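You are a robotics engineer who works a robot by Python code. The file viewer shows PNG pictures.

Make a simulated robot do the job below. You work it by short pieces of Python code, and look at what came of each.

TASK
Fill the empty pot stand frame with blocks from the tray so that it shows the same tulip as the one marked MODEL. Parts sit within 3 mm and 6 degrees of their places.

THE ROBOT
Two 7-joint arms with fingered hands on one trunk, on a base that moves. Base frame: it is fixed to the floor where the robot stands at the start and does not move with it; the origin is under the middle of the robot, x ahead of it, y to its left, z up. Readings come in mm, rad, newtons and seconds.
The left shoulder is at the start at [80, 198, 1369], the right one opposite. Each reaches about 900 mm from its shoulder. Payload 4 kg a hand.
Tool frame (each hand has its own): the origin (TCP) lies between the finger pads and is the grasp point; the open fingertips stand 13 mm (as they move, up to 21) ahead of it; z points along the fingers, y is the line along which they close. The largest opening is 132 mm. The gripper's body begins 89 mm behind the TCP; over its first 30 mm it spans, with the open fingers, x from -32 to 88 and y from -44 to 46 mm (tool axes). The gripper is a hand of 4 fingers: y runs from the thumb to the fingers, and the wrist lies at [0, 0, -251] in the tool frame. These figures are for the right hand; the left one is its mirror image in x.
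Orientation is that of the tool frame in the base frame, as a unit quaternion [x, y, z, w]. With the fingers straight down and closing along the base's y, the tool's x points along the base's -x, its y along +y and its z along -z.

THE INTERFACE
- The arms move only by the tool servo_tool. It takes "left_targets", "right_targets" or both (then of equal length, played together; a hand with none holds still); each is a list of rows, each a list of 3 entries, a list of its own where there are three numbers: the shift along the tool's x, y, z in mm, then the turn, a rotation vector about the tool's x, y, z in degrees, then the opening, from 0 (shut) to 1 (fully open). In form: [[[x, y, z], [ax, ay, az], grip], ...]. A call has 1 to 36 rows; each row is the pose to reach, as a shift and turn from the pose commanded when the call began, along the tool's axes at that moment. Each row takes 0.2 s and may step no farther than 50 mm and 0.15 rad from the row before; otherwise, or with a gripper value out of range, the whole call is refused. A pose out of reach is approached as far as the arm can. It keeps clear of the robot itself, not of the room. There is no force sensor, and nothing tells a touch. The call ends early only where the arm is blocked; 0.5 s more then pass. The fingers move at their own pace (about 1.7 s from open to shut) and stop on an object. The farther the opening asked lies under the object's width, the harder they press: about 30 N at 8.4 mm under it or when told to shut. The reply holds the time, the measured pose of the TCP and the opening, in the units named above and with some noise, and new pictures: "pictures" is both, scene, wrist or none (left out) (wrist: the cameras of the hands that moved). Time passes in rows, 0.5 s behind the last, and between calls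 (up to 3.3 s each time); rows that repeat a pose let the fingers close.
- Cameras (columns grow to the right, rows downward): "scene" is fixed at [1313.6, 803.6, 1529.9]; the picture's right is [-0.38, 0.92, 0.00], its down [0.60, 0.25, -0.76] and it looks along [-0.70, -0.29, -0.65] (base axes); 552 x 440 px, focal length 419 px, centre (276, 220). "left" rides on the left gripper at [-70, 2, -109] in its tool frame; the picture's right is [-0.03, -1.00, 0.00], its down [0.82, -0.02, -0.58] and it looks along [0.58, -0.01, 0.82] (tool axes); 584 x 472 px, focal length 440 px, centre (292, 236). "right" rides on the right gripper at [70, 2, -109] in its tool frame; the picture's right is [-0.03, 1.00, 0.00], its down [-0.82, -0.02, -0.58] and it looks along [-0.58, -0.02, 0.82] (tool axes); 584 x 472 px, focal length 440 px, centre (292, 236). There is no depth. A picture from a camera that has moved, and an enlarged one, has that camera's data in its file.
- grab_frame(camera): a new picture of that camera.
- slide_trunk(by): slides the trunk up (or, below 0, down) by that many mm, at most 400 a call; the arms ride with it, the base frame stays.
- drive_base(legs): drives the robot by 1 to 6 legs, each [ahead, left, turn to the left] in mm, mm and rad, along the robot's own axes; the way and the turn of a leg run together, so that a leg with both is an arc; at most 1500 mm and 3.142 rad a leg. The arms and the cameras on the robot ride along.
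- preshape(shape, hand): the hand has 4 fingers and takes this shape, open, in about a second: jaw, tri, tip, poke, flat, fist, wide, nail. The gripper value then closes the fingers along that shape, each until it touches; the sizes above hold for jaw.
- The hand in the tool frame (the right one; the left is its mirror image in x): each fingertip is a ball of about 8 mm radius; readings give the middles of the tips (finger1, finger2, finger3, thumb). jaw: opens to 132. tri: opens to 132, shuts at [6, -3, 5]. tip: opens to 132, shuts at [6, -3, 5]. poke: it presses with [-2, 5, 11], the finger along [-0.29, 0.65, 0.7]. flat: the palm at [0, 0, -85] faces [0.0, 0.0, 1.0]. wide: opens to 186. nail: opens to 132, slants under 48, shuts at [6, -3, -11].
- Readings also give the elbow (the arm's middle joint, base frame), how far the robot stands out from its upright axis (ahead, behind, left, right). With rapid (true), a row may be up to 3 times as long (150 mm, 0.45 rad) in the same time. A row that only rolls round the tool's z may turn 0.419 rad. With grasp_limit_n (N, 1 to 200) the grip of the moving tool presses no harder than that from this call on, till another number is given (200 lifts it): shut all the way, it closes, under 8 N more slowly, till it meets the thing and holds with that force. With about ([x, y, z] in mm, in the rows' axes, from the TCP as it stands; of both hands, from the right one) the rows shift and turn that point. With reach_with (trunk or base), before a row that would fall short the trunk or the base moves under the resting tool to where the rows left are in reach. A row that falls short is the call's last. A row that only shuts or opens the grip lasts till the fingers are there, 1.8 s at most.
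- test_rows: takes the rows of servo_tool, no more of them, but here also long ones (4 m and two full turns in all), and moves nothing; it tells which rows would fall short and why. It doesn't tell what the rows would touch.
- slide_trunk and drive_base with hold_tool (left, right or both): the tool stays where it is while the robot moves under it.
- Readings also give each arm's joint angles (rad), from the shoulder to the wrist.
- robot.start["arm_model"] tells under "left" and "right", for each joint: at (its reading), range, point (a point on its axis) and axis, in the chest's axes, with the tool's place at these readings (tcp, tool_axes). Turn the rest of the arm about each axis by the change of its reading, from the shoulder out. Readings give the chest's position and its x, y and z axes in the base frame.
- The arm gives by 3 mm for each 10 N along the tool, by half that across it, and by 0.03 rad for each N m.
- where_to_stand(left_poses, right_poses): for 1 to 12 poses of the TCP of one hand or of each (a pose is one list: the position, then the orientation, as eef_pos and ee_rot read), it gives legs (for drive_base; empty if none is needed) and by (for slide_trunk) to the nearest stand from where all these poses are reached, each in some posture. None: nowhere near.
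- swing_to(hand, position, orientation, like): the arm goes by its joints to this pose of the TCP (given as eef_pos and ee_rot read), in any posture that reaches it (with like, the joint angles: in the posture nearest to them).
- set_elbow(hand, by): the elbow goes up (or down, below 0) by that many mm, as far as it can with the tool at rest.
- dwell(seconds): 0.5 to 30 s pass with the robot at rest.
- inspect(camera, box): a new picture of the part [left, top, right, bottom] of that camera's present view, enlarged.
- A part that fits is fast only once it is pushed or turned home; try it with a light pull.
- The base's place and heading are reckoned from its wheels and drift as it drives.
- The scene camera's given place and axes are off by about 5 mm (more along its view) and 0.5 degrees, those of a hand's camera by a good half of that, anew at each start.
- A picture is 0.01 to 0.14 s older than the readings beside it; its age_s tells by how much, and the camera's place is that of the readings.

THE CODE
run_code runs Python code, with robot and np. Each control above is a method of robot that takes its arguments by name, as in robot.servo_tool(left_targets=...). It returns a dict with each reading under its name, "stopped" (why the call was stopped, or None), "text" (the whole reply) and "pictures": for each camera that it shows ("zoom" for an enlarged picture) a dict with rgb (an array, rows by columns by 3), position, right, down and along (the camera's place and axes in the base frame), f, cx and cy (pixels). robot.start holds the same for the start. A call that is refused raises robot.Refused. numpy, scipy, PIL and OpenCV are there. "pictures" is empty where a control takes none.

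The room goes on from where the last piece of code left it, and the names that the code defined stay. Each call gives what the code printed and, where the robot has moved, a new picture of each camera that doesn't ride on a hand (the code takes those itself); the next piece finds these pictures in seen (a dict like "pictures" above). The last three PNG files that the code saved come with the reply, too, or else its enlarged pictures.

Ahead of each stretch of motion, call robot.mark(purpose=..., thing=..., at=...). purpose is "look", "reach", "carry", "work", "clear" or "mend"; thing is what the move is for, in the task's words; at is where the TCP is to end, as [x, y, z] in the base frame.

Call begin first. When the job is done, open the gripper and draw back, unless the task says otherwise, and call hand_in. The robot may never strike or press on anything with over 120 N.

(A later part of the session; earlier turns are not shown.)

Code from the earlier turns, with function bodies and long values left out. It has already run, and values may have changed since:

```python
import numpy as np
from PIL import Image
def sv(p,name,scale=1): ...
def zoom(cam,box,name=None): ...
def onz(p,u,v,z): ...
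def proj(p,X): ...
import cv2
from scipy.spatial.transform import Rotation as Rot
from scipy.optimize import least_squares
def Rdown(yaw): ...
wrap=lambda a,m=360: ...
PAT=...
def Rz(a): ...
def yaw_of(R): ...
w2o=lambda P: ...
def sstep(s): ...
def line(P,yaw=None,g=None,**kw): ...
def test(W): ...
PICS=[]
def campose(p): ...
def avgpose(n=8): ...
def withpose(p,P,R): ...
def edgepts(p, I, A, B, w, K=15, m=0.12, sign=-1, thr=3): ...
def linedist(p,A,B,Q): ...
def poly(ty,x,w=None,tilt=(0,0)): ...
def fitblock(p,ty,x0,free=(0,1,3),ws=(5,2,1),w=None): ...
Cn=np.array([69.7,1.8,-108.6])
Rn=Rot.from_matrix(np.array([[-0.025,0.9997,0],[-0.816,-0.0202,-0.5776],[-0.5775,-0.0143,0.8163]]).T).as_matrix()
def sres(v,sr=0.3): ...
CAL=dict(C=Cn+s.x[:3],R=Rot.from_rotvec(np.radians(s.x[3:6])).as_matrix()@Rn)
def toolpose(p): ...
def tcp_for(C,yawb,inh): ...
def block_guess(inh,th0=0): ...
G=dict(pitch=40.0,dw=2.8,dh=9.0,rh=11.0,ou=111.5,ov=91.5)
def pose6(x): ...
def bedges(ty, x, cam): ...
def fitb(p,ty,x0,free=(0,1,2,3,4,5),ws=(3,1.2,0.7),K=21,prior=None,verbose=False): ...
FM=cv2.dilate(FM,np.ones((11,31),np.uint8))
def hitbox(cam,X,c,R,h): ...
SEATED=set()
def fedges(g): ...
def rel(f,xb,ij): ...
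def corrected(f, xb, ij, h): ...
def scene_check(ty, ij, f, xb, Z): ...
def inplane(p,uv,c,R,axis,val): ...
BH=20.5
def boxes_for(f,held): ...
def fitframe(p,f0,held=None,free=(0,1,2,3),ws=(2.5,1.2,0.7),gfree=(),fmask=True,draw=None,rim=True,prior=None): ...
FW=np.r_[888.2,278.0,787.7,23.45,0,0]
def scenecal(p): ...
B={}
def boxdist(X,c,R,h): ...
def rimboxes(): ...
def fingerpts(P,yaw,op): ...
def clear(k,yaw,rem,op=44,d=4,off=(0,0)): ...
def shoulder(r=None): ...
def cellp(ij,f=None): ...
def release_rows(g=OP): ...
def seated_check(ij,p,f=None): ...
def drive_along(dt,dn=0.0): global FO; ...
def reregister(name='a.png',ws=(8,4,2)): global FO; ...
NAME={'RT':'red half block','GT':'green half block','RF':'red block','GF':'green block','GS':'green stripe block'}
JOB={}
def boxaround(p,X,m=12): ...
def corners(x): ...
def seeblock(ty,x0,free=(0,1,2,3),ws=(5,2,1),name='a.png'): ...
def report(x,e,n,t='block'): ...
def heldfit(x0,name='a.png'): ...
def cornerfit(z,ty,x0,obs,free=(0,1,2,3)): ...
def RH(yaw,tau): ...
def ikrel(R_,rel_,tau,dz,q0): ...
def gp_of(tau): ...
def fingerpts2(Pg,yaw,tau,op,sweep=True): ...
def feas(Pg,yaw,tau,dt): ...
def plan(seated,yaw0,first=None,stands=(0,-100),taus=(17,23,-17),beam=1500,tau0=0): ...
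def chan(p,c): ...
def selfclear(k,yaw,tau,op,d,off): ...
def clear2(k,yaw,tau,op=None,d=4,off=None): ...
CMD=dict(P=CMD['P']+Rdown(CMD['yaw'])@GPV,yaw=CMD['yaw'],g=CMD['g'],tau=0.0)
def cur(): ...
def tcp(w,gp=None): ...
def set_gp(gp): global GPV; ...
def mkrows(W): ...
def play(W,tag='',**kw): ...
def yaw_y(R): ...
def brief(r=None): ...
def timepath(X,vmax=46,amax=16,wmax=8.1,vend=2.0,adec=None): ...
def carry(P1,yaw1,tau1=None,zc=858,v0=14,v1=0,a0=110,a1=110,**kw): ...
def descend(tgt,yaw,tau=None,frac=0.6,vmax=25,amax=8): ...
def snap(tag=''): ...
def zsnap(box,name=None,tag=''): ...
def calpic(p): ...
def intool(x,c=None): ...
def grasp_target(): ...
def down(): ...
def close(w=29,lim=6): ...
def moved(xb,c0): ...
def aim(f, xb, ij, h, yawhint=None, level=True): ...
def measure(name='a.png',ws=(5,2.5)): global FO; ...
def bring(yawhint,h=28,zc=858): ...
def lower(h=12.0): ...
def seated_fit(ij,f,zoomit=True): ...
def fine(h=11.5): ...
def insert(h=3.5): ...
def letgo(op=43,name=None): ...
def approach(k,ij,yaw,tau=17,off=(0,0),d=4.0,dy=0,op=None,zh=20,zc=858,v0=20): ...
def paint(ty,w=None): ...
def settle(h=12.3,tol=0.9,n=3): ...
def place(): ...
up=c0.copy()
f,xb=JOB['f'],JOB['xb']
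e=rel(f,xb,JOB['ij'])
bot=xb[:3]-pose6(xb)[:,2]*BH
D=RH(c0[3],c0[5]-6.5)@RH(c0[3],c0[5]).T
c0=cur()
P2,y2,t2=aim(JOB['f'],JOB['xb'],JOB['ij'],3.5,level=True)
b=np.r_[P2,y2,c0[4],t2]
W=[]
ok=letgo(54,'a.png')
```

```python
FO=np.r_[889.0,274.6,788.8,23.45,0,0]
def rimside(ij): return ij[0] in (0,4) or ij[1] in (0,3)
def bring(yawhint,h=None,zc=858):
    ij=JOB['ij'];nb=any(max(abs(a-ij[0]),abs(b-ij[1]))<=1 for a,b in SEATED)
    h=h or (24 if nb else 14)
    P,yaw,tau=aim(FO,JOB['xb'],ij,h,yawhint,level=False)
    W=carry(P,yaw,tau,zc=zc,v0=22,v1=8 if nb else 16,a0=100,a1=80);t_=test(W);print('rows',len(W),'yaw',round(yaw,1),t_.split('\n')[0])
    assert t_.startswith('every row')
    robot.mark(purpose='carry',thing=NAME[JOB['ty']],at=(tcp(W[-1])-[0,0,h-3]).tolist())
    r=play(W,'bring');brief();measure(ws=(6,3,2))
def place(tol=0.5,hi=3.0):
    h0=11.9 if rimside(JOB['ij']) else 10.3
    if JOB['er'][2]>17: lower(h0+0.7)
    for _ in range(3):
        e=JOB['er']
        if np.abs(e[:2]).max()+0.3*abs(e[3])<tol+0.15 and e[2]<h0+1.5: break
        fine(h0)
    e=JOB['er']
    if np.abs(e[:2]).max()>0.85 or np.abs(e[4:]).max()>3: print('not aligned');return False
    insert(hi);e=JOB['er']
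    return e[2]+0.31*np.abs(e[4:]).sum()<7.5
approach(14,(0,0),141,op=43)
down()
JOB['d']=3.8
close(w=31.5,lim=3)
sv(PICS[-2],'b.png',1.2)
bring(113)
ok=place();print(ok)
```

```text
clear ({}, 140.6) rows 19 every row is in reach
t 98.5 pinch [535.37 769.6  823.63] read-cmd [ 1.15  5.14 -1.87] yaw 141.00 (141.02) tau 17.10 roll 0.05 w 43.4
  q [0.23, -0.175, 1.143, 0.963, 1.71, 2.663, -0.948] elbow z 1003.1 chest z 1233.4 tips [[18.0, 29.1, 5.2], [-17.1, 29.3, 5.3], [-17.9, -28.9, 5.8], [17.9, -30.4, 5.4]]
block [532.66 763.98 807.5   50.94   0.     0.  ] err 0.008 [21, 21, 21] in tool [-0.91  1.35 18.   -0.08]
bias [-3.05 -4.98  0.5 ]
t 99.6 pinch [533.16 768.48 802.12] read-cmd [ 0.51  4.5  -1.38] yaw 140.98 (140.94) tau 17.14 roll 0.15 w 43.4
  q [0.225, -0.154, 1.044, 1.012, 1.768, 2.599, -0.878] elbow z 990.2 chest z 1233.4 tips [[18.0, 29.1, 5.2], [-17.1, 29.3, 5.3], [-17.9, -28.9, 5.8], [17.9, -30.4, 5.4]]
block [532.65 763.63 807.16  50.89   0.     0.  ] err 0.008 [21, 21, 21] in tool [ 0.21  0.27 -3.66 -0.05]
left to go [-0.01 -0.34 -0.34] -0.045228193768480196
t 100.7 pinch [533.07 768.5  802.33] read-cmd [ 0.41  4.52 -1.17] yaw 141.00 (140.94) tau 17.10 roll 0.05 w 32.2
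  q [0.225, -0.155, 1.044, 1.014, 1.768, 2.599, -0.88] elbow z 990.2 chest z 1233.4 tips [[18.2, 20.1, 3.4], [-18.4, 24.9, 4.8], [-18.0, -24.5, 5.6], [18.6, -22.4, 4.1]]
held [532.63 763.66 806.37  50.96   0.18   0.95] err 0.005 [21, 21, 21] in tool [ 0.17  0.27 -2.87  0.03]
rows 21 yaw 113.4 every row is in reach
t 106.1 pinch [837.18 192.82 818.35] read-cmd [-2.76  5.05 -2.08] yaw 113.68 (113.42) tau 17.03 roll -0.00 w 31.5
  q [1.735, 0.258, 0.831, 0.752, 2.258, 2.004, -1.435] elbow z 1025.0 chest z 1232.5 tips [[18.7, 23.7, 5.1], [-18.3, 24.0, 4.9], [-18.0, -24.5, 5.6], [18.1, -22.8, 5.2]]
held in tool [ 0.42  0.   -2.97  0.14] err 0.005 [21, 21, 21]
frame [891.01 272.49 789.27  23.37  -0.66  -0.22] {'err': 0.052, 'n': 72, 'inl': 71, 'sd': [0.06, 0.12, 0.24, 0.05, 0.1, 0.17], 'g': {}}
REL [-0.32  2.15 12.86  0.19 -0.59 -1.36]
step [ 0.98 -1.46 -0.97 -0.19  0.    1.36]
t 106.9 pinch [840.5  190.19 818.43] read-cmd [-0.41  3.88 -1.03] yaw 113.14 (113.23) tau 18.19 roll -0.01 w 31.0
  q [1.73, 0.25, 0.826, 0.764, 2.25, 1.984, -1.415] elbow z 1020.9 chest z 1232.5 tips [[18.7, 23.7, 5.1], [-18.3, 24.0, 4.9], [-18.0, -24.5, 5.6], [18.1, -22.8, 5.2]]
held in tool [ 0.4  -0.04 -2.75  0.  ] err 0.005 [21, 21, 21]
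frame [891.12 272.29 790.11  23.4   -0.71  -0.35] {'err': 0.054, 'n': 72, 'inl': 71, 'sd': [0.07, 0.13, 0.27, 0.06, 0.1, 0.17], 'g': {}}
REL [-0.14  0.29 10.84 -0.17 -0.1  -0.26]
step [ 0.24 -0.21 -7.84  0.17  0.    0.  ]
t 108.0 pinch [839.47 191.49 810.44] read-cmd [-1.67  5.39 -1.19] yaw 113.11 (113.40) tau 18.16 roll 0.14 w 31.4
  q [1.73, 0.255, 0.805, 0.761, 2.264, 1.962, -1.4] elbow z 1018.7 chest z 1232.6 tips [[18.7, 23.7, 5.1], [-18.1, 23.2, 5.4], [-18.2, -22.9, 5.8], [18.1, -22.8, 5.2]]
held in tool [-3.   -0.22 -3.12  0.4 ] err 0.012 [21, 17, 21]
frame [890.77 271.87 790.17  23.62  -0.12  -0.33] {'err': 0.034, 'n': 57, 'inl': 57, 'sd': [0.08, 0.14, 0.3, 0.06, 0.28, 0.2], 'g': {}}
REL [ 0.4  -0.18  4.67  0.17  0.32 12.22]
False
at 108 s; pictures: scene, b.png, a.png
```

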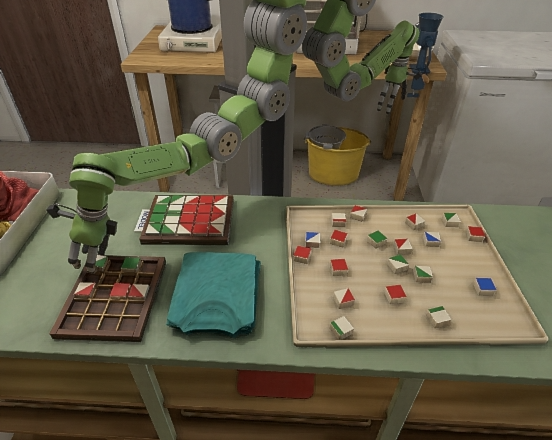

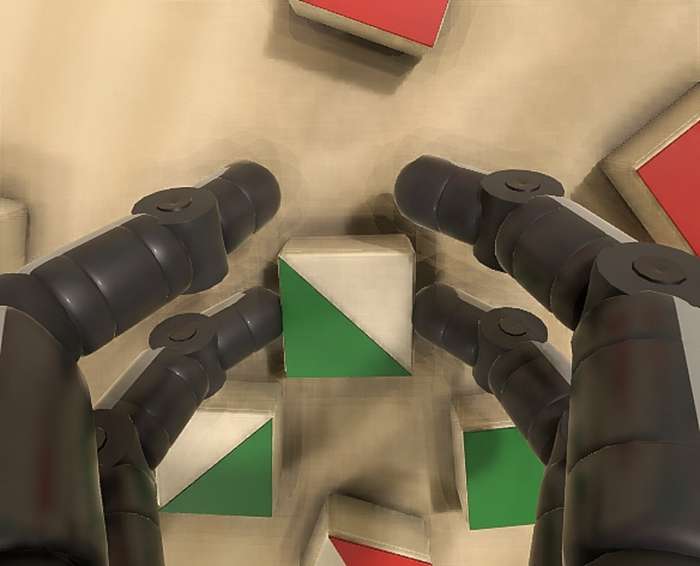

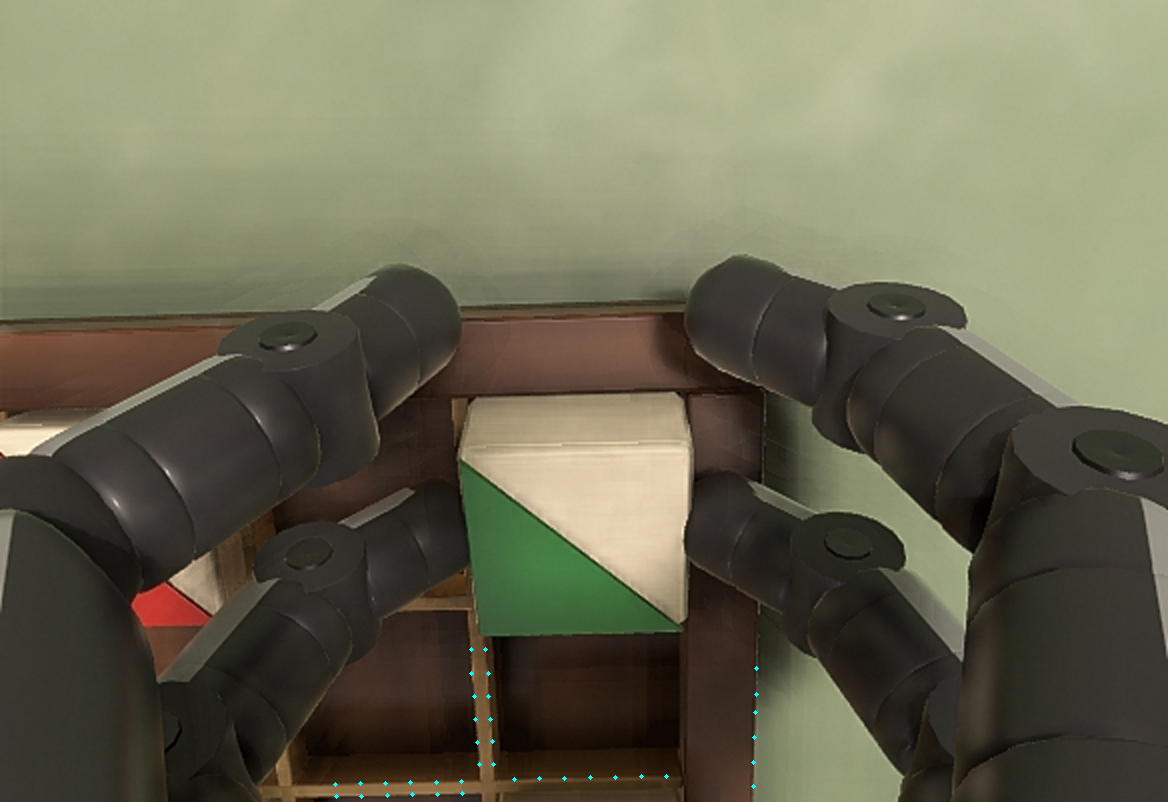

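```python
Za=zsnap([215,170,365,291.2],None,'catch');sv(Za,'a.png',2)
Zb=zoom('scene',[80,245,120,276.9]);sv(Zb,'b.png',1.5)
f,xb=JOB['f'],JOB['xb'];Rb=pose6(xb);Rf=pose6(f)
for a in(-1,1):
    for b in(-1,1):
        X=xb[:3]+Rb@np.array([a*17.9,b*17.9,-BH]);print(Rf.T@(X-f[:3])-[-80,-60,0])
za=calpic(Za)
im=cv2.resize(np.asarray(Za['rgb']).astype(np.uint8),None,fx=2,fy=2,interpolation=cv2.INTER_CUBIC)
def drawl(im,p,A,B_,col,k=2): cv2.line(im,tuple((proj(p,A)*k).astype(int).tolist()),tuple((proj(p,B_)*k).astype(int).tolist()),col,1)
F=lambda u,v,h:f[:3]+Rf@np.array([u,v,h],float)
drawl(im,za,F(-110,-78.56,11),F(-40,-78.56,11),(255,255,0));drawl(im,za,F(-98.56,-78.56,11),F(-98.56,-30,11),(255,255,0));drawl(im,za,F(-61.44,-78.56,9),F(-61.44,-30,9),(0,255,255));drawl(im,za,F(-110,-91.6,11),F(-40,-91.6,11),(255,255,0))
Image.fromarray(im).save('a.png')
```

```text
[-17.42 -17.72   8.6 ]
[-17.58  17.26   0.97]
[ 18.38 -17.61   8.37]
[18.22 17.37  0.74]
at 108 s; pictures: b.png, a.png
```

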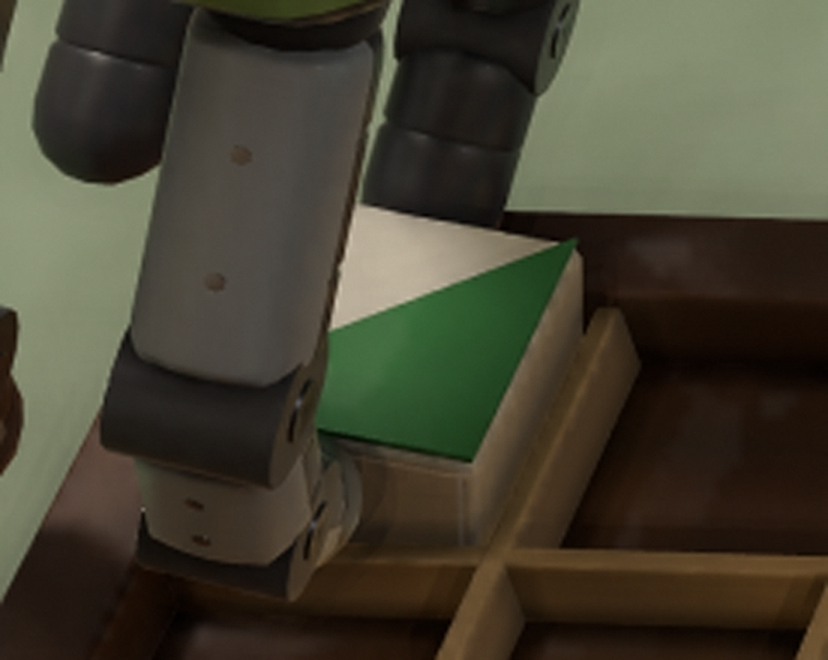

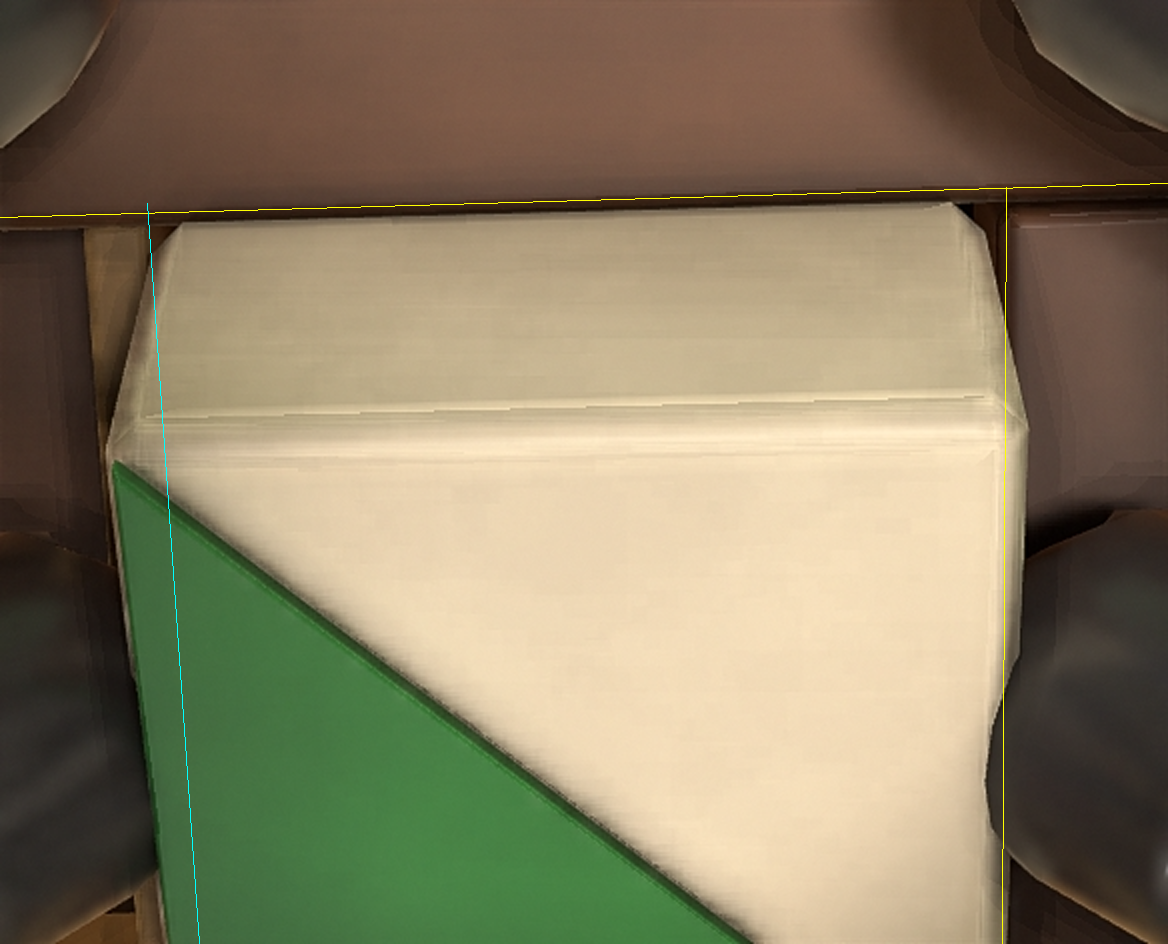

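```python
G.update(ou=111.9,ov=92.0,iu=98.5,iv=78.5,rb=0.8,bt=7.0)
def fedges2(g,cam):
    # edges in the frame's axes as seen from cam (frame axes); (A,B,channel,sign,kind,weight), valid flag
    P_=g['pitch'];w=g['dw']/2;o=[]
    def add(A,B_,c,sg,kind,wt=1.,ok=True): o.append((np.array(A,float),np.array(B_,float),c,sg,kind,wt,ok))
    for i in range(5):
        for j in range(4):
            u=(i-2)*P_;v=(j-1.5)*P_;a=P_/2-w;b=P_/2-3.5;h=g['dh']
            if i<4:add((u+a,v+b,h),(u+a,v-b,h),'L',-1,'d',0.5 if cam[0]<u+a else 1)
            if i>0:add((u-a,v-b,h),(u-a,v+b,h),'L',-1,'d',0.5 if cam[0]>u-a else 1)
            if j<3:add((u-b,v+a,h),(u+b,v+a,h),'L',-1,'d',0.5 if cam[1]<v+a else 1)
            if j>0:add((u+b,v-a,h),(u-b,v-a,h),'L',-1,'d',0.5 if cam[1]>v-a else 1)
    r=g['rb'];ez=np.array([0,0,1.])
    def rounded(c,n,up):   # silhouette point of a rounded edge; c sharp corner, n outward normal of its wall
        ax=c-r*n-up*r*ez;d=ax-cam;dn,dz=d@n,d[2];L=np.hypot(dn,dz);m=(-dz*n+dn*ez)/L
        return ax+r*m
    for ax_,sg in((0,1),(0,-1),(1,1),(1,-1)):
        n=np.zeros(3);n[ax_]=sg;t=np.array([-n[1],n[0],0]);O=(g['ou'],g['ov']);I_=(g['iu'],g['iv'])
        facing=cam@n>O[ax_]
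        c=rounded(n*O[ax_]+ez*(-g['bt'] if facing else g['rh']),n,-1 if facing else 1);L=(110,90)[1-ax_]
        for m in range(6): add(c+t*L*(m/3-1),c+t*L*((m+1)/3-1),'R',-1,'b' if facing else 'r',0.5 if facing else 1,abs(cam@n-O[ax_])>(4 if facing else 0))
        c=rounded(n*I_[ax_]+ez*g['rh'],-n,1);N=(5,4)[1-ax_]
        for m in range(N):
            s=(m-(N-1)/2)*P_;add(c+t*(s+16),c+t*(s-16),'L',-1,'i',0.7,cam@n>I_[ax_]+2)
    return o
HM=FM.copy();HM[140:325,222:352]=1
def fobs(p,f,g,wd,held=None,mask=FM,seated=None,kinds='dirb',Is=None):
    global SEATED
    Is=Is or {c:chan(p,c) for c in 'LR'};R=pose6(f);cam=np.array(p['position']);obs=[]
    S0_=SEATED
    if seated is not None: SEATED=seated
    boxes=boxes_for(f,held);SEATED=S0_;nrim=[b for b in boxes if b[2][2]!=5.4]
    for k,(a,b,c,sg,kind,wt,ok) in enumerate(fedges2(g,R.T@(cam-f[:3]))):
        if not ok or kind not in kinds: continue
        A,B_=f[:3]+R@a,f[:3]+R@b
        if min((A-cam)@p['along'],(B_-cam)@p['along'])<20: continue
        Q=edgepts(p,Is[c],A,B_,wd,K=7,m=0.05,sign=sg,thr=2.5)
        if not len(Q): continue
        X=np.array([onz(p,*q,A[2]) for q in Q]);X=A+np.outer((X-A)@(B_-A)/((B_-A)@(B_-A)),B_-A);okk=np.ones(len(Q),bool)
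        for bx in (boxes if kind=='d' else nrim): okk&=~hitbox(cam,X,*bx)
        if mask is not None:
            q0=np.clip(((Q-[p['cx'],p['cy']])/p['f']*440.3+[292,236]).astype(int),0,[583,471]);okk&=mask[q0[:,1],q0[:,0]]==0
        if okk.sum()>=2: obs.append((k,Q[okk],p['f']/np.linalg.norm(cam-A),wt,kind))
    return obs
def fres(p,f,g,obs,ed=None):
    R=pose6(f);ed=ed or fedges2(g,R.T@(np.array(p['position'])-f[:3]))
    return np.concatenate([linedist(p,f[:3]+R@ed[k][0],f[:3]+R@ed[k][1],Q)/sc*w for k,Q,sc,w,_ in obs])/0.1
def readpic(p):
    Pt,Rt=toolpose(p);return withpose(p,Pt+Rt@CAL['C'],Rt@CAL['R'])
DS=[];seen_t=set()
for p in PICS:
    if p['tag'] in('hover22','place','after22','reg','let') and (p['st']['time'] not in seen_t):
        t_=p['st']['time'];seen_t.add(t_);S={ij for ij,tt_ in(((2,2),28),((2,3),55.5),((2,0),74.5),((0,2),93.3)) if t_>tt_}
        q=readpic(p);f=FW.copy();mask=FM if p['tag'] in('reg','after22') else HM;Is={c:chan(q,c) for c in 'LR'}
        for wd,fr in((4,4),(2,4),(1.2,6),(0.8,6)):
            obs=fobs(q,f,G,wd,None,mask,S,'dr' if wd>1 else 'dirb',Is);ed=fedges2(G,pose6(f).T@(q['position']-f[:3]))
            s=least_squares(lambda v:np.r_[fres(q,np.r_[v,np.zeros(6-fr)],G,obs,ed),v[4:]/0.4],f[:fr],loss='cauchy',f_scale=1.5 if wd<2 else 5);f=np.r_[s.x,np.zeros(6-fr)]
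        kinds=np.concatenate([[o[4]]*len(o[1]) for o in obs]);rr=s.fun[:len(kinds)]*.1
        DS.append((p,f,obs));print(t_,f,{k:(int((kinds==k).sum()),round(float(np.median(rr[kinds==k])),2),round(float(np.median(np.abs(rr[kinds==k]))),2)) for k in 'dirb' if (kinds==k).any()})
```

```text
23.5 [890.25 278.12 787.97  23.33  -0.11   0.31] {'d': (119, 0.01, 0.03), 'r': (35, -0.0, 0.01)}
24.9 [888.39 277.91 787.69  23.31  -0.06   0.46] {'d': (128, 0.01, 0.04), 'r': (37, 0.01, 0.04)}
25.7 [889.36 277.05 786.41  23.35  -0.2    0.33] {'d': (131, -0.0, 0.04), 'r': (38, -0.02, 0.07)}
26.6 [890.13 277.33 787.43  23.44   0.03   0.29] {'d': (140, 0.02, 0.05), 'r': (37, -0.03, 0.07)}
28.7 [888.21 278.35 787.67  23.34   0.06   0.43] {'d': (142, 0.0, 0.03), 'r': (37, 0.0, 0.02)}
30.4 [890.2  280.36 787.63  23.34   0.     0.31] {'d': (88, 0.01, 0.02), 'r': (28, 0.01, 0.02)}
51.0 [889.42 278.46 787.14  23.38   0.08  -0.05] {'d': (125, 0.01, 0.04), 'r': (2, -0.02, 0.02)}
52.9 [888.58 279.04 787.83  23.43  -0.14  -0.06] {'d': (118, 0.02, 0.04)}
53.5 [889.52 279.04 787.75  23.29  -0.13  -0.05] {'d': (116, 0.01, 0.03)}
54.8 [887.93 278.96 787.41  23.37  -0.19  -0.07] {'d': (109, 0.02, 0.04), 'r': (12, -0.0, 0.02)}
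55.9 [888.08 279.1  787.58  23.36  -0.21  -0.12] {'d': (109, 0.01, 0.04), 'r': (12, -0.01, 0.03)}
70.6 [889.61 279.01 786.7   23.41  -0.31  -0.09] {'d': (113, 0.01, 0.05), 'b': (13, 0.01, 0.04)}
71.7 [889.43 278.52 787.46  23.3   -0.26  -0.15] {'d': (92, 0.02, 0.05), 'b': (14, -0.0, 0.01)}
72.4 [889.47 279.09 786.29  23.31  -0.32  -0.14] {'d': (92, 0.03, 0.05), 'i': (2, 0.22, 0.27), 'b': (16, 0.01, 0.02)}
73.6 [889.2  279.6  788.28  23.31  -0.23  -0.27] {'d': (65, 0.03, 0.06), 'b': (14, -0.01, 0.02)}
74.8 [889.17 279.47 788.27  23.3   -0.36  -0.34] {'d': (65, 0.02, 0.05), 'i': (4, -0.03, 0.03), 'b': (14, -0.01, 0.02)}
85.7 [888.61 278.68 788.6   23.39  -0.17  -0.17] {'d': (89, 0.02, 0.03), 'r': (33, -0.0, 0.04)}
86.9 [888.91 278.37 787.39  23.3   -0.22  -0.21] {'d': (73, 0.01, 0.03), 'r': (33, 0.01, 0.04)}
87.8 [889.46 278.08 788.29  23.42  -0.28  -0.24] {'d': (79, 0.01, 0.03), 'r': (34, -0.01, 0.03)}
88.9 [888.82 278.26 788.77  23.46  -0.18  -0.28] {'d': (74, 0.03, 0.04), 'r': (31, -0.0, 0.02)}
90.0 [889.01 278.08 786.74  23.38  -0.24  -0.28] {'d': (71, -0.0, 0.04), 'r': (31, -0.0, 0.02)}
91.1 [889.25 278.73 788.46  23.31  -0.24  -0.18] {'d': (66, 0.02, 0.04), 'r': (32, 0.01, 0.03)}
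92.4 [888.52 278.49 788.66  23.32  -0.24  -0.18] {'d': (71, 0.0, 0.04), 'r': (33, 0.01, 0.03)}
93.6 [889.85 278.64 786.81  23.37  -0.2   -0.19] {'d': (68, 0.0, 0.03), 'r': (30, -0.01, 0.03)}
106.1 [889.04 278.23 787.54  23.43  -0.34  -0.31] {'d': (54, 0.01, 0.06), 'r': (18, 0.01, 0.04), 'b': (9, -0.01, 0.01)}
106.9 [890.09 277.76 787.19  23.44  -0.35  -0.28] {'d': (52, 0.01, 0.05), 'r': (16, -0.0, 0.05), 'b': (9, 0.01, 0.02)}
108.0 [890.75 277.22 788.05  23.55  -0.02  -0.18] {'d': (38, 0.03, 0.05), 'r': (15, -0.01, 0.03), 'b': (8, 0.0, 0.01)}
at 108 s; pictures: none, as the robot has not moved
```

```python
from scipy.sparse import lil_matrix
gk=['dw','ou','ov','rb','bt'];NG=3+len(gk)+3
N=len(DS)
def unpack(v):
    g=dict(G);g.update(zip(gk,v[3:3+len(gk)]));return Rot.from_rotvec(np.radians(v[:3])).as_matrix(),g,v[NG-3],v[NG-2],v[NG-1]
def picres(n,v):
    dR,g,fo,fs,k1=unpack(v);p,f0,obs=DS[n];f=v[NG+6*n:NG+6*n+6]
    Pt,Rt=toolpose(p);q=withpose(p,Pt+Rt@CAL['C'],Rt@dR@CAL['R']);q['f']=p['f']*(1+fs/100)
    ob=[]
    for k,Q,sc,w,kind in obs:
        d=(Q-[292,236])/440.3;ob.append((k,[292,236]+d*440.3*(1+k1/100*(d**2).sum(1))[:,None],sc,w,kind))
    r_=fres(q,f,g,ob);fac=np.concatenate([[w if (kind=='d' and w==0.5) else 0]*len(Q) for k,Q,sc,w,kind in obs])
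    return np.r_[(r_-fac*fo/0.1)*2.5,f[4:]/0.08*3]
def allres(v,pr): return np.concatenate([picres(n,v) for n in range(N)]+[v[NG-2:NG]/pr])
v0=np.r_[0,0,0,[G[k] for k in gk],0,0,0,np.concatenate([d[1] for d in DS])]
ls=[len(picres(n,v0)) for n in range(N)];Sp=lil_matrix((sum(ls)+2,len(v0)),dtype=int);i0=0
for n,l in enumerate(ls): Sp[i0:i0+l,:NG]=1;Sp[i0:i0+l,NG+6*n:NG+6*n+6]=1;i0+=l
Sp[i0:,:NG]=1
for pr in (1e-4,1.0):
    s=least_squares(allres,v0,args=(pr,),jac_sparsity=Sp,loss='soft_l1',f_scale=1.5,x_scale='jac',max_nfev=30,tr_options=dict(atol=1e-10,btol=1e-10))
    print(pr,s.cost,np.round(s.x[:NG],3).tolist(),np.median(np.abs(s.fun))*0.04)
    Fs=s.x[NG:].reshape(-1,6);print(Fs[:,4:].T);print(Fs[:6,:4].mean(0),Fs[6:,:4].mean(0))
    if pr<1: SJ=s
```

```text
0.0001 2542.22902156494 [0.045, -0.304, -0.493, 2.923, 111.886, 91.959, 0.542, 7.894, 0.09, 0.0, 0.0] 0.03360340714722207
[[-0.06 -0.03 -0.16  0.06  0.1   0.03  0.06 -0.01 -0.    0.01 -0.   -0.    0.01 -0.01  0.    0.01  0.05  0.01 -0.03  0.02 -0.    0.03  0.02  0.05 -0.01 -0.02
   0.01]
 [ 0.02  0.16  0.02 -0.02  0.14  0.02  0.    0.04  0.03  0.06  0.02  0.1   0.05  0.08 -0.02 -0.02  0.01 -0.   -0.04 -0.03 -0.07 -0.03 -0.01 -0.01 -0.02 -0.01
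  -0.01]]
[890.13 278.97 787.81  23.84] [888.   279.49 787.77  23.86]
1.0 2506.2136432067264 [0.045, -0.356, -0.471, 2.905, 111.87, 91.942, 0.56, 7.871, 0.071, 0.4, 0.046] 0.03334108310472
[[-0.07 -0.03 -0.15  0.06  0.1   0.02  0.07 -0.01 -0.    0.03  0.01 -0.01  0.01 -0.01  0.    0.01  0.05  0.01 -0.03  0.02 -0.    0.02  0.01  0.04 -0.02 -0.02
   0.01]
 [ 0.03  0.17  0.04 -0.    0.14  0.03  0.01  0.03  0.03  0.07  0.03  0.1   0.05  0.07 -0.02 -0.02  0.01  0.   -0.03 -0.03 -0.08 -0.04 -0.01 -0.01 -0.02 -0.01
  -0.01]]
[890.56 279.08 787.45  23.82] [887.92 279.78 787.28  23.84]
at 108 s; pictures: none, as the robot has not moved
```

```python
G.update(dw=2.92,ou=111.89,ov=91.96,rb=0.55,bt=7.9,iu=98.54,iv=78.54)
dR=Rot.from_rotvec(np.radians([0.045,-0.30,-0.25])).as_matrix();Rnew=dR@CAL['R'];rv=np.degrees(Rot.from_matrix(Rnew@Rn.T).as_rotvec())
s=least_squares(lambda v:sres(np.r_[v[:3],rv,v[3]],10),[1,1,1,8.4]);print(rv,s.x,np.abs(s.fun[:32]*.3).mean(),CAL['C'],Cn+s.x[:3])
CAL=dict(C=Cn+s.x[:3],R=Rnew)
def fres(p,f,g,obs,ed=None):
    R=pose6(f);ed=ed or fedges2(g,R.T@(np.array(p['position'])-f[:3]))
    return np.concatenate([(linedist(p,f[:3]+R@ed[k][0],f[:3]+R@ed[k][1],Q)/sc-0.09*(kind=='d' and w==0.5))*w for k,Q,sc,w,kind in obs])/0.1
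def fitframe2(q,f0,held=None,ws=(5,2.5,1.2,0.7),draw=None,mask=FM,st=0.12):
    f=np.r_[f0[:4],0,0];Is={c:chan(q,c) for c in 'LR'}
    for wd in ws:
        fr=4 if wd>1.5 else 6
        obs=fobs(q,f,G,wd,held,mask,None,'drb' if wd>1 else 'dirb',Is);ed=fedges2(G,pose6(f).T@(q['position']-f[:3]))
        s=least_squares(lambda v:np.r_[fres(q,np.r_[v,np.zeros(6-fr)],G,obs,ed),np.repeat(v[4:]/st/2,4)],f[:fr],loss='cauchy',f_scale=1.2 if wd<2 else 5);f=np.r_[s.x,np.zeros(6-fr)]
    n=sum(len(o[1]) for o in obs);rr=s.fun[:n]
    if draw:
        im=cv2.resize(np.asarray(q['rgb']).astype(np.uint8),None,fx=1.6,fy=1.6,interpolation=cv2.INTER_CUBIC);i0=0
        for o in obs:
            for u in o[1]: cv2.circle(im,tuple((u*1.6).astype(int).tolist()),2,(0,255,255) if abs(rr[i0])<2.5 else (255,0,255),-1);i0+=1
        Image.fromarray(im).save(draw)
    sd=np.sqrt(np.diag(np.linalg.pinv(s.jac.T@s.jac)))
    return f,dict(err=round(float(np.median(np.abs(rr))*.1),3),n=n,inl=int((np.abs(rr)<2.5).sum()),sd=np.round(sd[:4],2).tolist())
idx=[i for i,p in enumerate(PICS) if p['tag']=='place' and p['st']['time']>85]
for i in idx:
    p=PICS[i];ij,ty=((0,2),'GF') if p['st']['time']<100 else ((0,0),'GT');c=p['cmd']
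    x0=np.r_[c[:3]+[0,0,3],23.4];x0[:2]+=0
    z=calpic(PICS[i+1]);xb,e,n=fitb(z,ty,x0,free=(0,1,2,3),ws=(4,2));xb,e,n=fitb(z,ty,xb,ws=(1.5,1,0.6))
    S0_=SEATED;SEATED=SEATED-{ij};f,info=fitframe2(calpic(p),FO,xb);SEATED=S0_
    print(p['st']['time'],rel(f,xb,ij),f,info)
```

```text
[ 0.01 -0.06 -0.1 ] [1.7  1.19 2.36 8.53] 0.17109144404595206 [  70.94    3.21 -106.96] [  71.4     2.99 -106.24]
85.7 [ 1.26  0.85 26.75 -0.32  0.66 -1.2 ] [887.83 274.4  788.34  23.99   0.09  -0.06] {'err': 0.03, 'n': 128, 'inl': 128, 'sd': [0.02, 0.02, 0.05, 0.02]}
86.9 [-2.19  0.17 12.41  0.39 -0.05  0.11] [889.17 274.54 788.71  23.83   0.03  -0.05] {'err': 0.027, 'n': 109, 'inl': 109, 'sd': [0.02, 0.03, 0.09, 0.02]}
87.8 [ 0.15 -0.12 13.56  0.48 -0.24  0.12] [889.32 274.28 788.48  23.43  -0.02  -0.1 ] {'err': 0.028, 'n': 117, 'inl': 116, 'sd': [0.02, 0.03, 0.08, 0.02]}
88.9 [ 0.23 -1.15  6.64 -0.32 -0.32  7.67] [888.82 274.49 786.17  23.48   0.05  -0.1 ] {'err': 0.025, 'n': 108, 'inl': 108, 'sd': [0.02, 0.03, 0.09, 0.02]}
90.0 [-0.41 -0.99  6.43  0.09  0.19  7.57] [888.84 274.75 786.15  23.77   0.02  -0.13] {'err': 0.026, 'n': 104, 'inl': 104, 'sd': [0.02, 0.02, 0.08, 0.02]}
91.1 [ 0.29 -0.4   8.99  0.02 -0.67 -4.73] [887.83 276.3  789.46  23.65   0.04  -0.07] {'err': 0.033, 'n': 99, 'inl': 99, 'sd': [0.02, 0.03, 0.08, 0.02]}
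92.4 [-0.53  0.19  5.63 -0.11  1.73  4.25] [888.73 275.1  788.26  23.71   0.03  -0.05] {'err': 0.034, 'n': 106, 'inl': 106, 'sd': [0.02, 0.03, 0.08, 0.02]}
106.1 [-0.38  1.38 14.41  0.26 -0.44 -0.99] [890.31 273.63 788.28  23.55   0.01  -0.06] {'err': 0.039, 'n': 87, 'inl': 83, 'sd': [0.03, 0.06, 0.12, 0.04]}
106.9 [-0.27 -0.59 12.59 -0.14 -0.07  0.19] [890.36 273.57 788.86  23.62  -0.02  -0.05] {'err': 0.04, 'n': 80, 'inl': 79, 'sd': [0.03, 0.06, 0.13, 0.04]}
108.0 [ 0.21 -0.87  5.46  0.16  0.22 11.85] [889.96 273.19 788.66  23.93   0.04  -0.03] {'err': 0.031, 'n': 63, 'inl': 62, 'sd': [0.04, 0.06, 0.14, 0.05]}
at 108 s; pictures: none, as the robot has not moved
```

```python
FO=np.r_[889.3,274.5,788.4,23.65,0,0]
def measure(name='a.png',ws=(5,2.5)):
    global FO
    ij=JOB['ij'];xb0=moved(JOB['xb'],JOB['c'])
    p=snap('place');q=calpic(p);zq=calpic(zsnap(boxaround(q,corners(xb0),22),None,'place zoom'))
    xb,e,n=fitb(zq,JOB['ty'],xb0,free=(0,1,2,3),ws=(4,2));xb,e,n=fitb(zq,JOB['ty'],xb,ws=(1.5,1,0.6))
    f,info=fitframe2(q,FO,xb,ws=tuple(ws)+(1.2,0.7),draw=name)
    er=rel(f,xb,ij)
    print('held in tool',intool(xb),'err %.3f'%e,n,'frame',f,info);print('REL',er)
    JOB.update(xb=xb,c=cur(),f=f,er=er)
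    assert info['inl']>0.8*info['n'] and info['n']>25 and e<0.03 and min(n)>=6
    FO=np.r_[0.5*FO[:4]+0.5*f[:4],0,0]
def letgo(op=54,name=None):
    b=cur();b[4]=op/132;ij=JOB['ij']
    robot.mark(purpose='clear',thing=NAME[JOB['ty']],at=(tcp(b)+[0,0,25]).tolist())
    r=play([b],'letgo');SEATED.add(ij);B.pop(JOB['k'],None)
    p=snap('let');q=calpic(p)
    f,info=fitframe2(q,JOB['f'],None,ws=(2,1.2,0.7),draw=name)
    x0=np.r_[f[:3]+pose6(f)@np.array([(ij[0]-2)*40,(ij[1]-1.5)*40,BH]),f[3]+PAT[ij][1],f[4:]]
    z=calpic(zsnap(boxaround(q,corners(x0),20),None,'let zoom'))
    xb,e,n=fitb(z,PAT[ij][0],x0,free=(0,1,2,3),ws=(3,1.5));xb,e,n=fitb(z,PAT[ij][0],xb,ws=(1,0.6));er=rel(f,xb,ij)
    print('SEATED',ij,er,round(e,3),n,'frame inl',info['inl'],info['n']);JOB.update(f=f,xb=xb,er=er,c=cur())
    return abs(er[2])<1.5 and np.abs(er[:2]).max()<1.5 and np.abs(er[4:]).max()<3 and e<0.03
robot.mark(purpose='mend',thing='green half block wedged in its cell',at=tcp(cur()).tolist())
c0=cur();b=c0.copy();b[:3]+=Rz(23.6)@np.array([0,1.2,7.5]);m=(b+c0)/2
r=play([m,b,b],'mend');brief();measure()
```

```text
t 108.9 pinch [839.4  191.59 817.23] read-cmd [-1.27  4.39 -1.9 ] yaw 113.14 (113.40) tau 18.19 roll -0.01 w 31.7
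  q [1.728, 0.251, 0.824, 0.764, 2.25, 1.984, -1.414] elbow z 1021.0 chest z 1232.5 tips [[18.7, 23.7, 5.1], [-18.1, 23.2, 5.4], [-18.2, -22.9, 5.8], [18.1, -22.8, 5.2]]
held in tool [-1.92  0.02 -3.82  0.35] err 0.007 [21, 16, 21] frame [889.7  273.54 788.58  23.96   0.01  -0.  ] {'err': 0.032, 'n': 80, 'inl': 80, 'sd': [0.03, 0.05, 0.12, 0.05]}
REL [ 0.06 -1.11 14.29 -0.23  0.21 11.3 ]
at 109 s; pictures: scene, a.png
```

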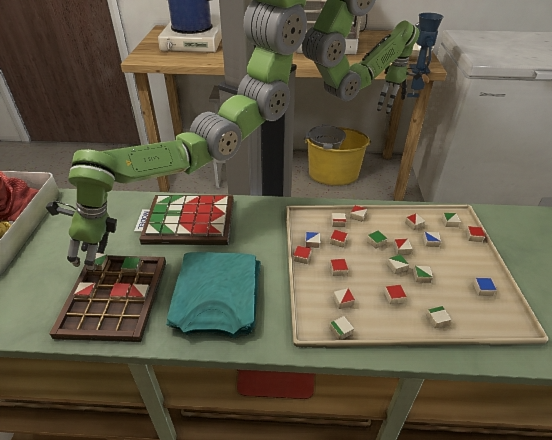

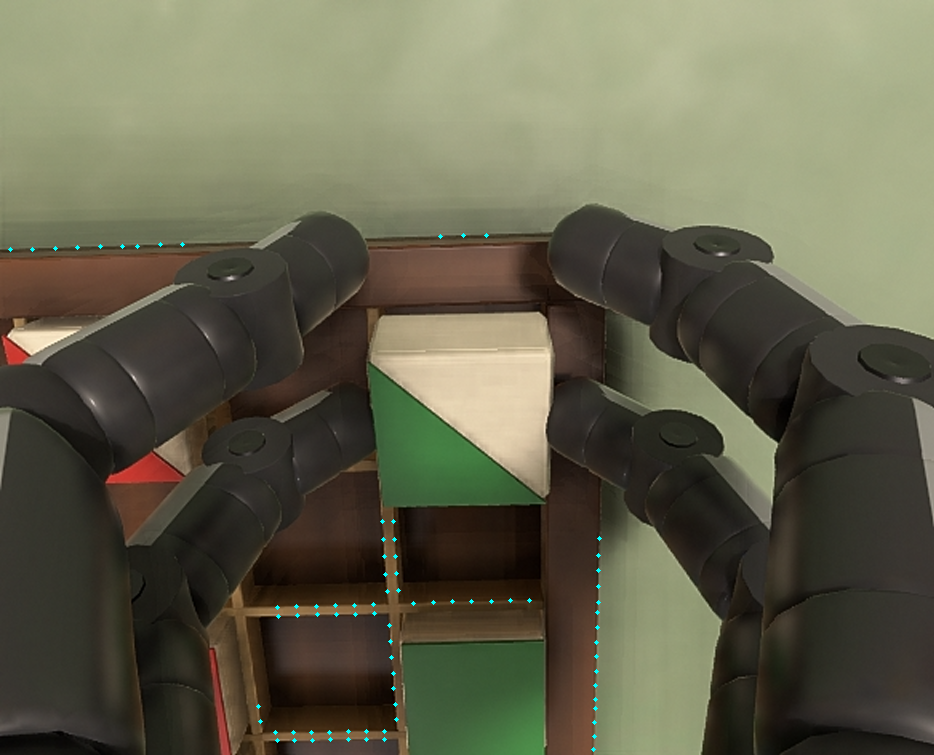

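```python
def aim(f,xb,ij,h,yawhint=None,level=True,clip=13):
    e=rel(f,xb,ij);c=cur();Rb=pose6(xb);bot=xb[:3]-Rb[:,2]*BH
    yaw=c[3]-e[3]
    if yawhint is not None: yaw=yawhint+wrap(yaw-yawhint,90 if JOB['ty'][1]=='F' else 360)
    tau=c[5]
    if level:
        up=Rb[:,2]-pose6(f)[:,2];pitch=np.degrees(up@Rdown(c[3])[:,0])
        if abs(pitch)>0.8: tau=c[5]+np.clip(pitch,-clip,clip)
    D=RH(yaw,tau)@RH(c[3],c[5]).T
    tgt=bot+Rz(f[3])@np.array([-e[0],-e[1],h-e[2]])
    return tgt+D@(c[:3]-bot),yaw,tau
P,yaw,tau=aim(JOB['f'],JOB['xb'],JOB['ij'],13.0);c0=cur();b=np.r_[P,yaw,c0[4],tau];print(b-c0)
r=play([c0+s*(b-c0) for s in (0.3,0.7,0.93,1)],'level');brief();measure()
ok=place();print(ok)
```

```text
[  0.78  -1.97  -1.19   0.23   0.   -11.3 ]
t 109.9 pinch [839.36 189.92 815.8 ] read-cmd [-2.09  4.7  -2.14] yaw 113.27 (113.63) tau 7.15 roll 0.23 w 31.7
  q [1.798, 0.433, 0.742, 0.597, 2.349, 2.073, -1.508] elbow z 1049.6 chest z 1232.6 tips [[18.7, 23.7, 5.1], [-18.1, 23.2, 5.4], [-18.2, -22.9, 5.8], [18.1, -22.8, 5.2]]
held in tool [-1.96 -0.22 -3.13  0.23] err 0.009 [21, 17, 21] frame [889.48 274.11 789.36  24.13   0.1   -0.04] {'err': 0.045, 'n': 101, 'inl': 100, 'sd': [0.04, 0.08, 0.14, 0.03]}
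REL [ 0.03  0.21 11.39 -0.27  0.2   0.87]
step [ 0.06 -0.2  -8.39  0.27  0.    0.  ]
t 111.6 pinch [840.52 189.57 808.92] read-cmd [-0.99  4.55 -0.63] yaw 113.79 (113.90) tau 7.09 roll 0.17 w 32.0
  q [1.798, 0.44, 0.719, 0.595, 2.363, 2.049, -1.503] elbow z 1045.0 chest z 1232.6 tips [[18.7, 23.7, 5.1], [-18.1, 24.7, 5.1], [-17.9, -23.1, 4.9], [18.1, -22.8, 5.2]]
held in tool [-2.14 -0.24 -4.04 -0.24] err 0.011 [21, 19, 21] frame [889.55 273.42 788.03  23.9    0.14  -0.04] {'err': 0.055, 'n': 92, 'inl': 92, 'sd': [0.05, 0.08, 0.14, 0.04]}
REL [-0.02 -0.04  5.32 -0.27  1.62  2.42]
True
at 112 s; pictures: scene, a.png
```

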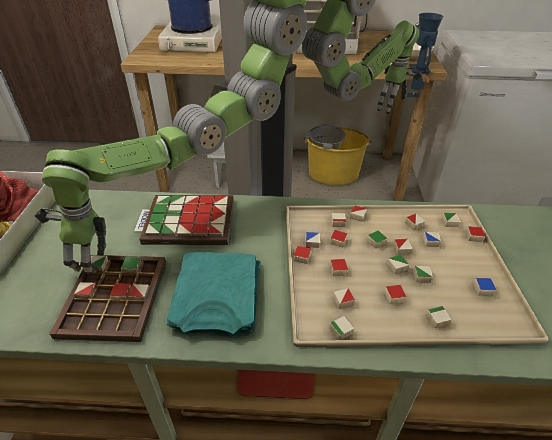

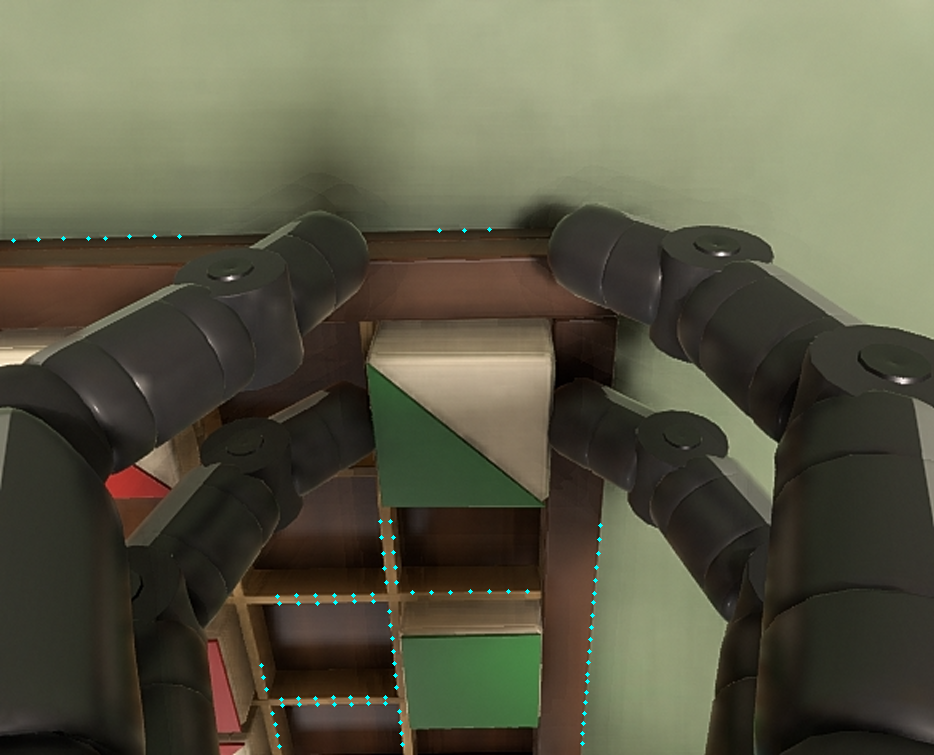

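```python
ok=letgo(54);print(ok)
def pick(k,ij,yaw,d=4.0,w=29,lim=6,**kw):
    approach(k,ij,yaw,d=d,op=kw.pop('op',43),**kw)
    down()
    close(w=w,lim=lim);sv(PICS[-2],'b.png',1.2)
    t=intool(JOB['xb']);assert abs(t[3])<4 and -6<t[2]<-1.5 and np.abs(JOB['xb'][4:]).max()<4
def close(w=29,lim=6):
    P,yaw=grasp_target();b=np.r_[P,yaw,CMD['g'],CMD['tau']];c_=b.copy();c_[4]=w/132;c0=cur();c0[4]=w/132
    d=Rdown(yaw).T@(P-CMD['P'])
    W=[b,b,c_] if (abs(d[0])>1.5 or abs(d[1])>1.5 or abs(d[2])>0.9) else [c0]
    r=play(W,'close',grasp_limit_n=lim);brief()
    heldfit(JOB['x'])
if ok:
    BT=np.array([-2.0,-5.0,-0.5])
    pick(3,(4,2),144)
    bring(113)
```

```text
SEATED (0, 0) [ 0.37 -0.19 -0.1  -0.44 -0.12  0.18] 0.008 [21, 17, 21] frame inl 95 95
True
clear ({}, 19.3) rows 24 right hand would fall short: row 11, 12, 13, 14, 15, 16, 17, 18, 19, 20, 21, 22, 23, 24 (row 11: the arm would meet the robot's body; short by 9.0 mm and 0.0 rad; another posture of the arm reaches the last pose; with reach_with the robot looks for a place from which the rows are in reach)
Traceback (most recent call last):
  File "code80", line 15, in <module>
    pick(3,(4,2),144)
    ~~~~^^^^^^^^^^^^^
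  File "code80", line 3, in pick
    approach(k,ij,yaw,d=d,op=kw.pop('op',43),**kw)
    ~~~~~~~~^^^^^^^^^^^^^^^^^^^^^^^^^^^^^^^^^^^^^^
  File "code61", line 19, in approach
    t_=test(W);print('clear',_clear2(k,yaw-WO['a'],tau,W[-1,4]*132,d,off),'rows',len(W),t_.split('\n')[0]);assert t_.startswith('every row')
                                                                                                                  ~~~~~~~~~~~~~^^^^^^^^^^^^^
AssertionError
at 113 s; pictures: scene, 299_zoom.png
```

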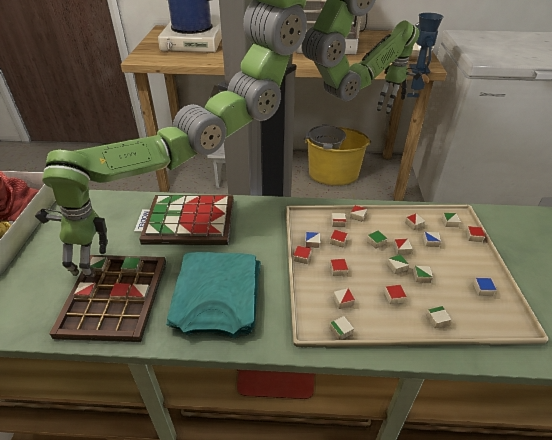

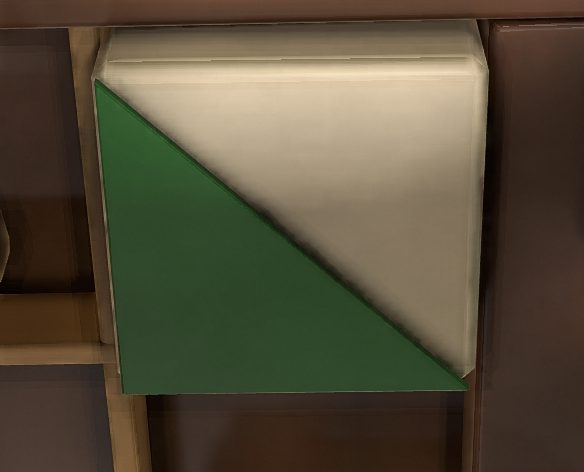

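```python
def carry0(P1,yaw1,tau1=None,zc=858,v0=14,v1=0,a0=110,a1=110,bulge=0,**kw):
    a=cur();P0=a[:3];P1=np.array(P1,float);L=np.linalg.norm(P1[:2]-P0[:2]);u=(P1[:2]-P0[:2])/L;tau1=a[5] if tau1 is None else tau1
    a0=min(a0,L/2);a1=min(a1,L/2);th=np.linspace(0,np.pi/2,80)
    za=P0[2]+v0;zb=P1[2]+v1;zc=max(zc,za,zb)
    d=np.r_[np.zeros(20),a0*(1-np.cos(th)),np.linspace(a0,L-a1,100),L-a1+a1*np.sin(th),np.full(20,L)]
    z=np.r_[np.linspace(P0[2],za,20),za+(zc-za)*np.sin(th),np.full(100,zc),zb+(zc-zb)*np.cos(th),np.linspace(zb,P1[2],20)]
    s=d/L;e=0.7*s+0.3*sstep(s);nrm=np.array([u[1],-u[0]]);nrm*=np.sign(nrm@(P0-shoulder()[0])[:2])
    X=np.c_[P0[:2]+d[:,None]*u+(bulge*4*s*(1-s))[:,None]*nrm,z,a[3]+(yaw1-a[3])*e,np.full(len(d),a[4]),a[5]+(tau1-a[5])*e]
    return timepath(X,**kw)
def wristR(W):
    sh=shoulder()[0];return np.array([np.linalg.norm((tcp(w)+RH(w[3],w[5])@np.array([0,0,-251.])-sh)[:2]) for w in W])
def carry(*a,**kw):
    for bulge in range(0,200,15):
        W=carry0(*a,bulge=bulge,**kw);R_=wristR(W)
        if R_.min()<min(360,R_[0]-15,R_[-1]-15): continue
        if test(W).startswith('every row'): break
    print('bulge',bulge,'min wrist radius',round(R_.min()));return W
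pick(3,(4,2),144)
bring(113)
```

```text
bulge 105 min wrist radius 372
clear ({}, 19.3) rows 25 every row is in reach
t 118.9 pinch [350.99 835.26 826.9 ] read-cmd [1.54 4.79 0.4 ] yaw 143.60 (143.71) tau 16.83 roll 0.03 w 43.0
  q [-0.209, -0.044, 1.131, 0.792, 1.602, 2.847, -0.695] elbow z 1019.4 chest z 1231.3 tips [[19.1, 28.5, 4.6], [-18.0, 29.5, 5.0], [-18.2, -29.4, 4.8], [18.0, -29.4, 5.3]]
block [ 348.04  830.37  806.74 -125.94    0.      0.  ] err 0.010 [21, 21, 21] in tool [-1.08  0.92 19.76  0.35]
bias [-3.41 -5.1  -0.26]
t 120.3 pinch [350.15 834.96 803.86] read-cmd [2.12 4.58 1.11] yaw 143.91 (144.06) tau 16.99 roll 0.15 w 43.0
  q [-0.213, -0.01, 0.993, 0.88, 1.663, 2.782, -0.635] elbow z 1001.5 chest z 1231.4 tips [[19.1, 28.5, 4.6], [-18.0, 29.5, 5.0], [-18.2, -29.4, 4.8], [18.0, -29.4, 5.3]]
block [ 347.56  829.47  805.23 -126.03    0.      0.  ] err 0.008 [21, 21, 21] in tool [ 0.14  1.01 -2.48 -0.09]
left to go [-0.47 -0.9  -1.52] -0.08805933144839173
t 122.1 pinch [349.45 834.46 801.66] read-cmd [1.89 4.98 0.43] yaw 143.91 (143.97) tau 16.99 roll 0.15 w 28.7
  q [-0.213, -0.014, 0.986, 0.89, 1.669, 2.777, -0.63] elbow z 1003.1 chest z 1231.3 tips [[17.9, 13.9, 1.8], [-17.6, 23.1, 5.7], [-17.8, -23.8, 5.2], [17.9, -16.7, 2.8]]
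held [ 347.43  830.24  806.49 -126.12    0.48   -0.23] err 0.009 [21, 21, 21] in tool [-0.55 -0.54 -5.26 -0.09]
bulge 30 min wrist radius 370
rows 24 yaw 114.0 every row is in reach
t 128.1 pinch [952.6  327.85 817.94] read-cmd [-1.51  4.21  0.23] yaw 113.82 (114.02) tau 16.68 roll 0.11 w 29.2
  q [1.459, 0.85, 0.365, 0.384, 2.33, 1.77, -1.004] elbow z 1099.2 chest z 1233.8 tips [[17.9, 22.2, 4.9], [-17.6, 23.1, 5.7], [-18.4, -23.3, 5.3], [18.3, -21.7, 4.9]]
held in tool [-0.45 -0.04 -4.21 -0.11] err 0.008 [21, 21, 21] frame [889.51 273.62 787.04  23.92  -0.04  -0.05] {'err': 0.034, 'n': 115, 'inl': 115, 'sd': [0.02, 0.03, 0.06, 0.02]}
REL [-0.53  0.12 14.37 -0.02 -0.24 -0.48]
at 128 s; pictures: scene, b.png, a.png
```

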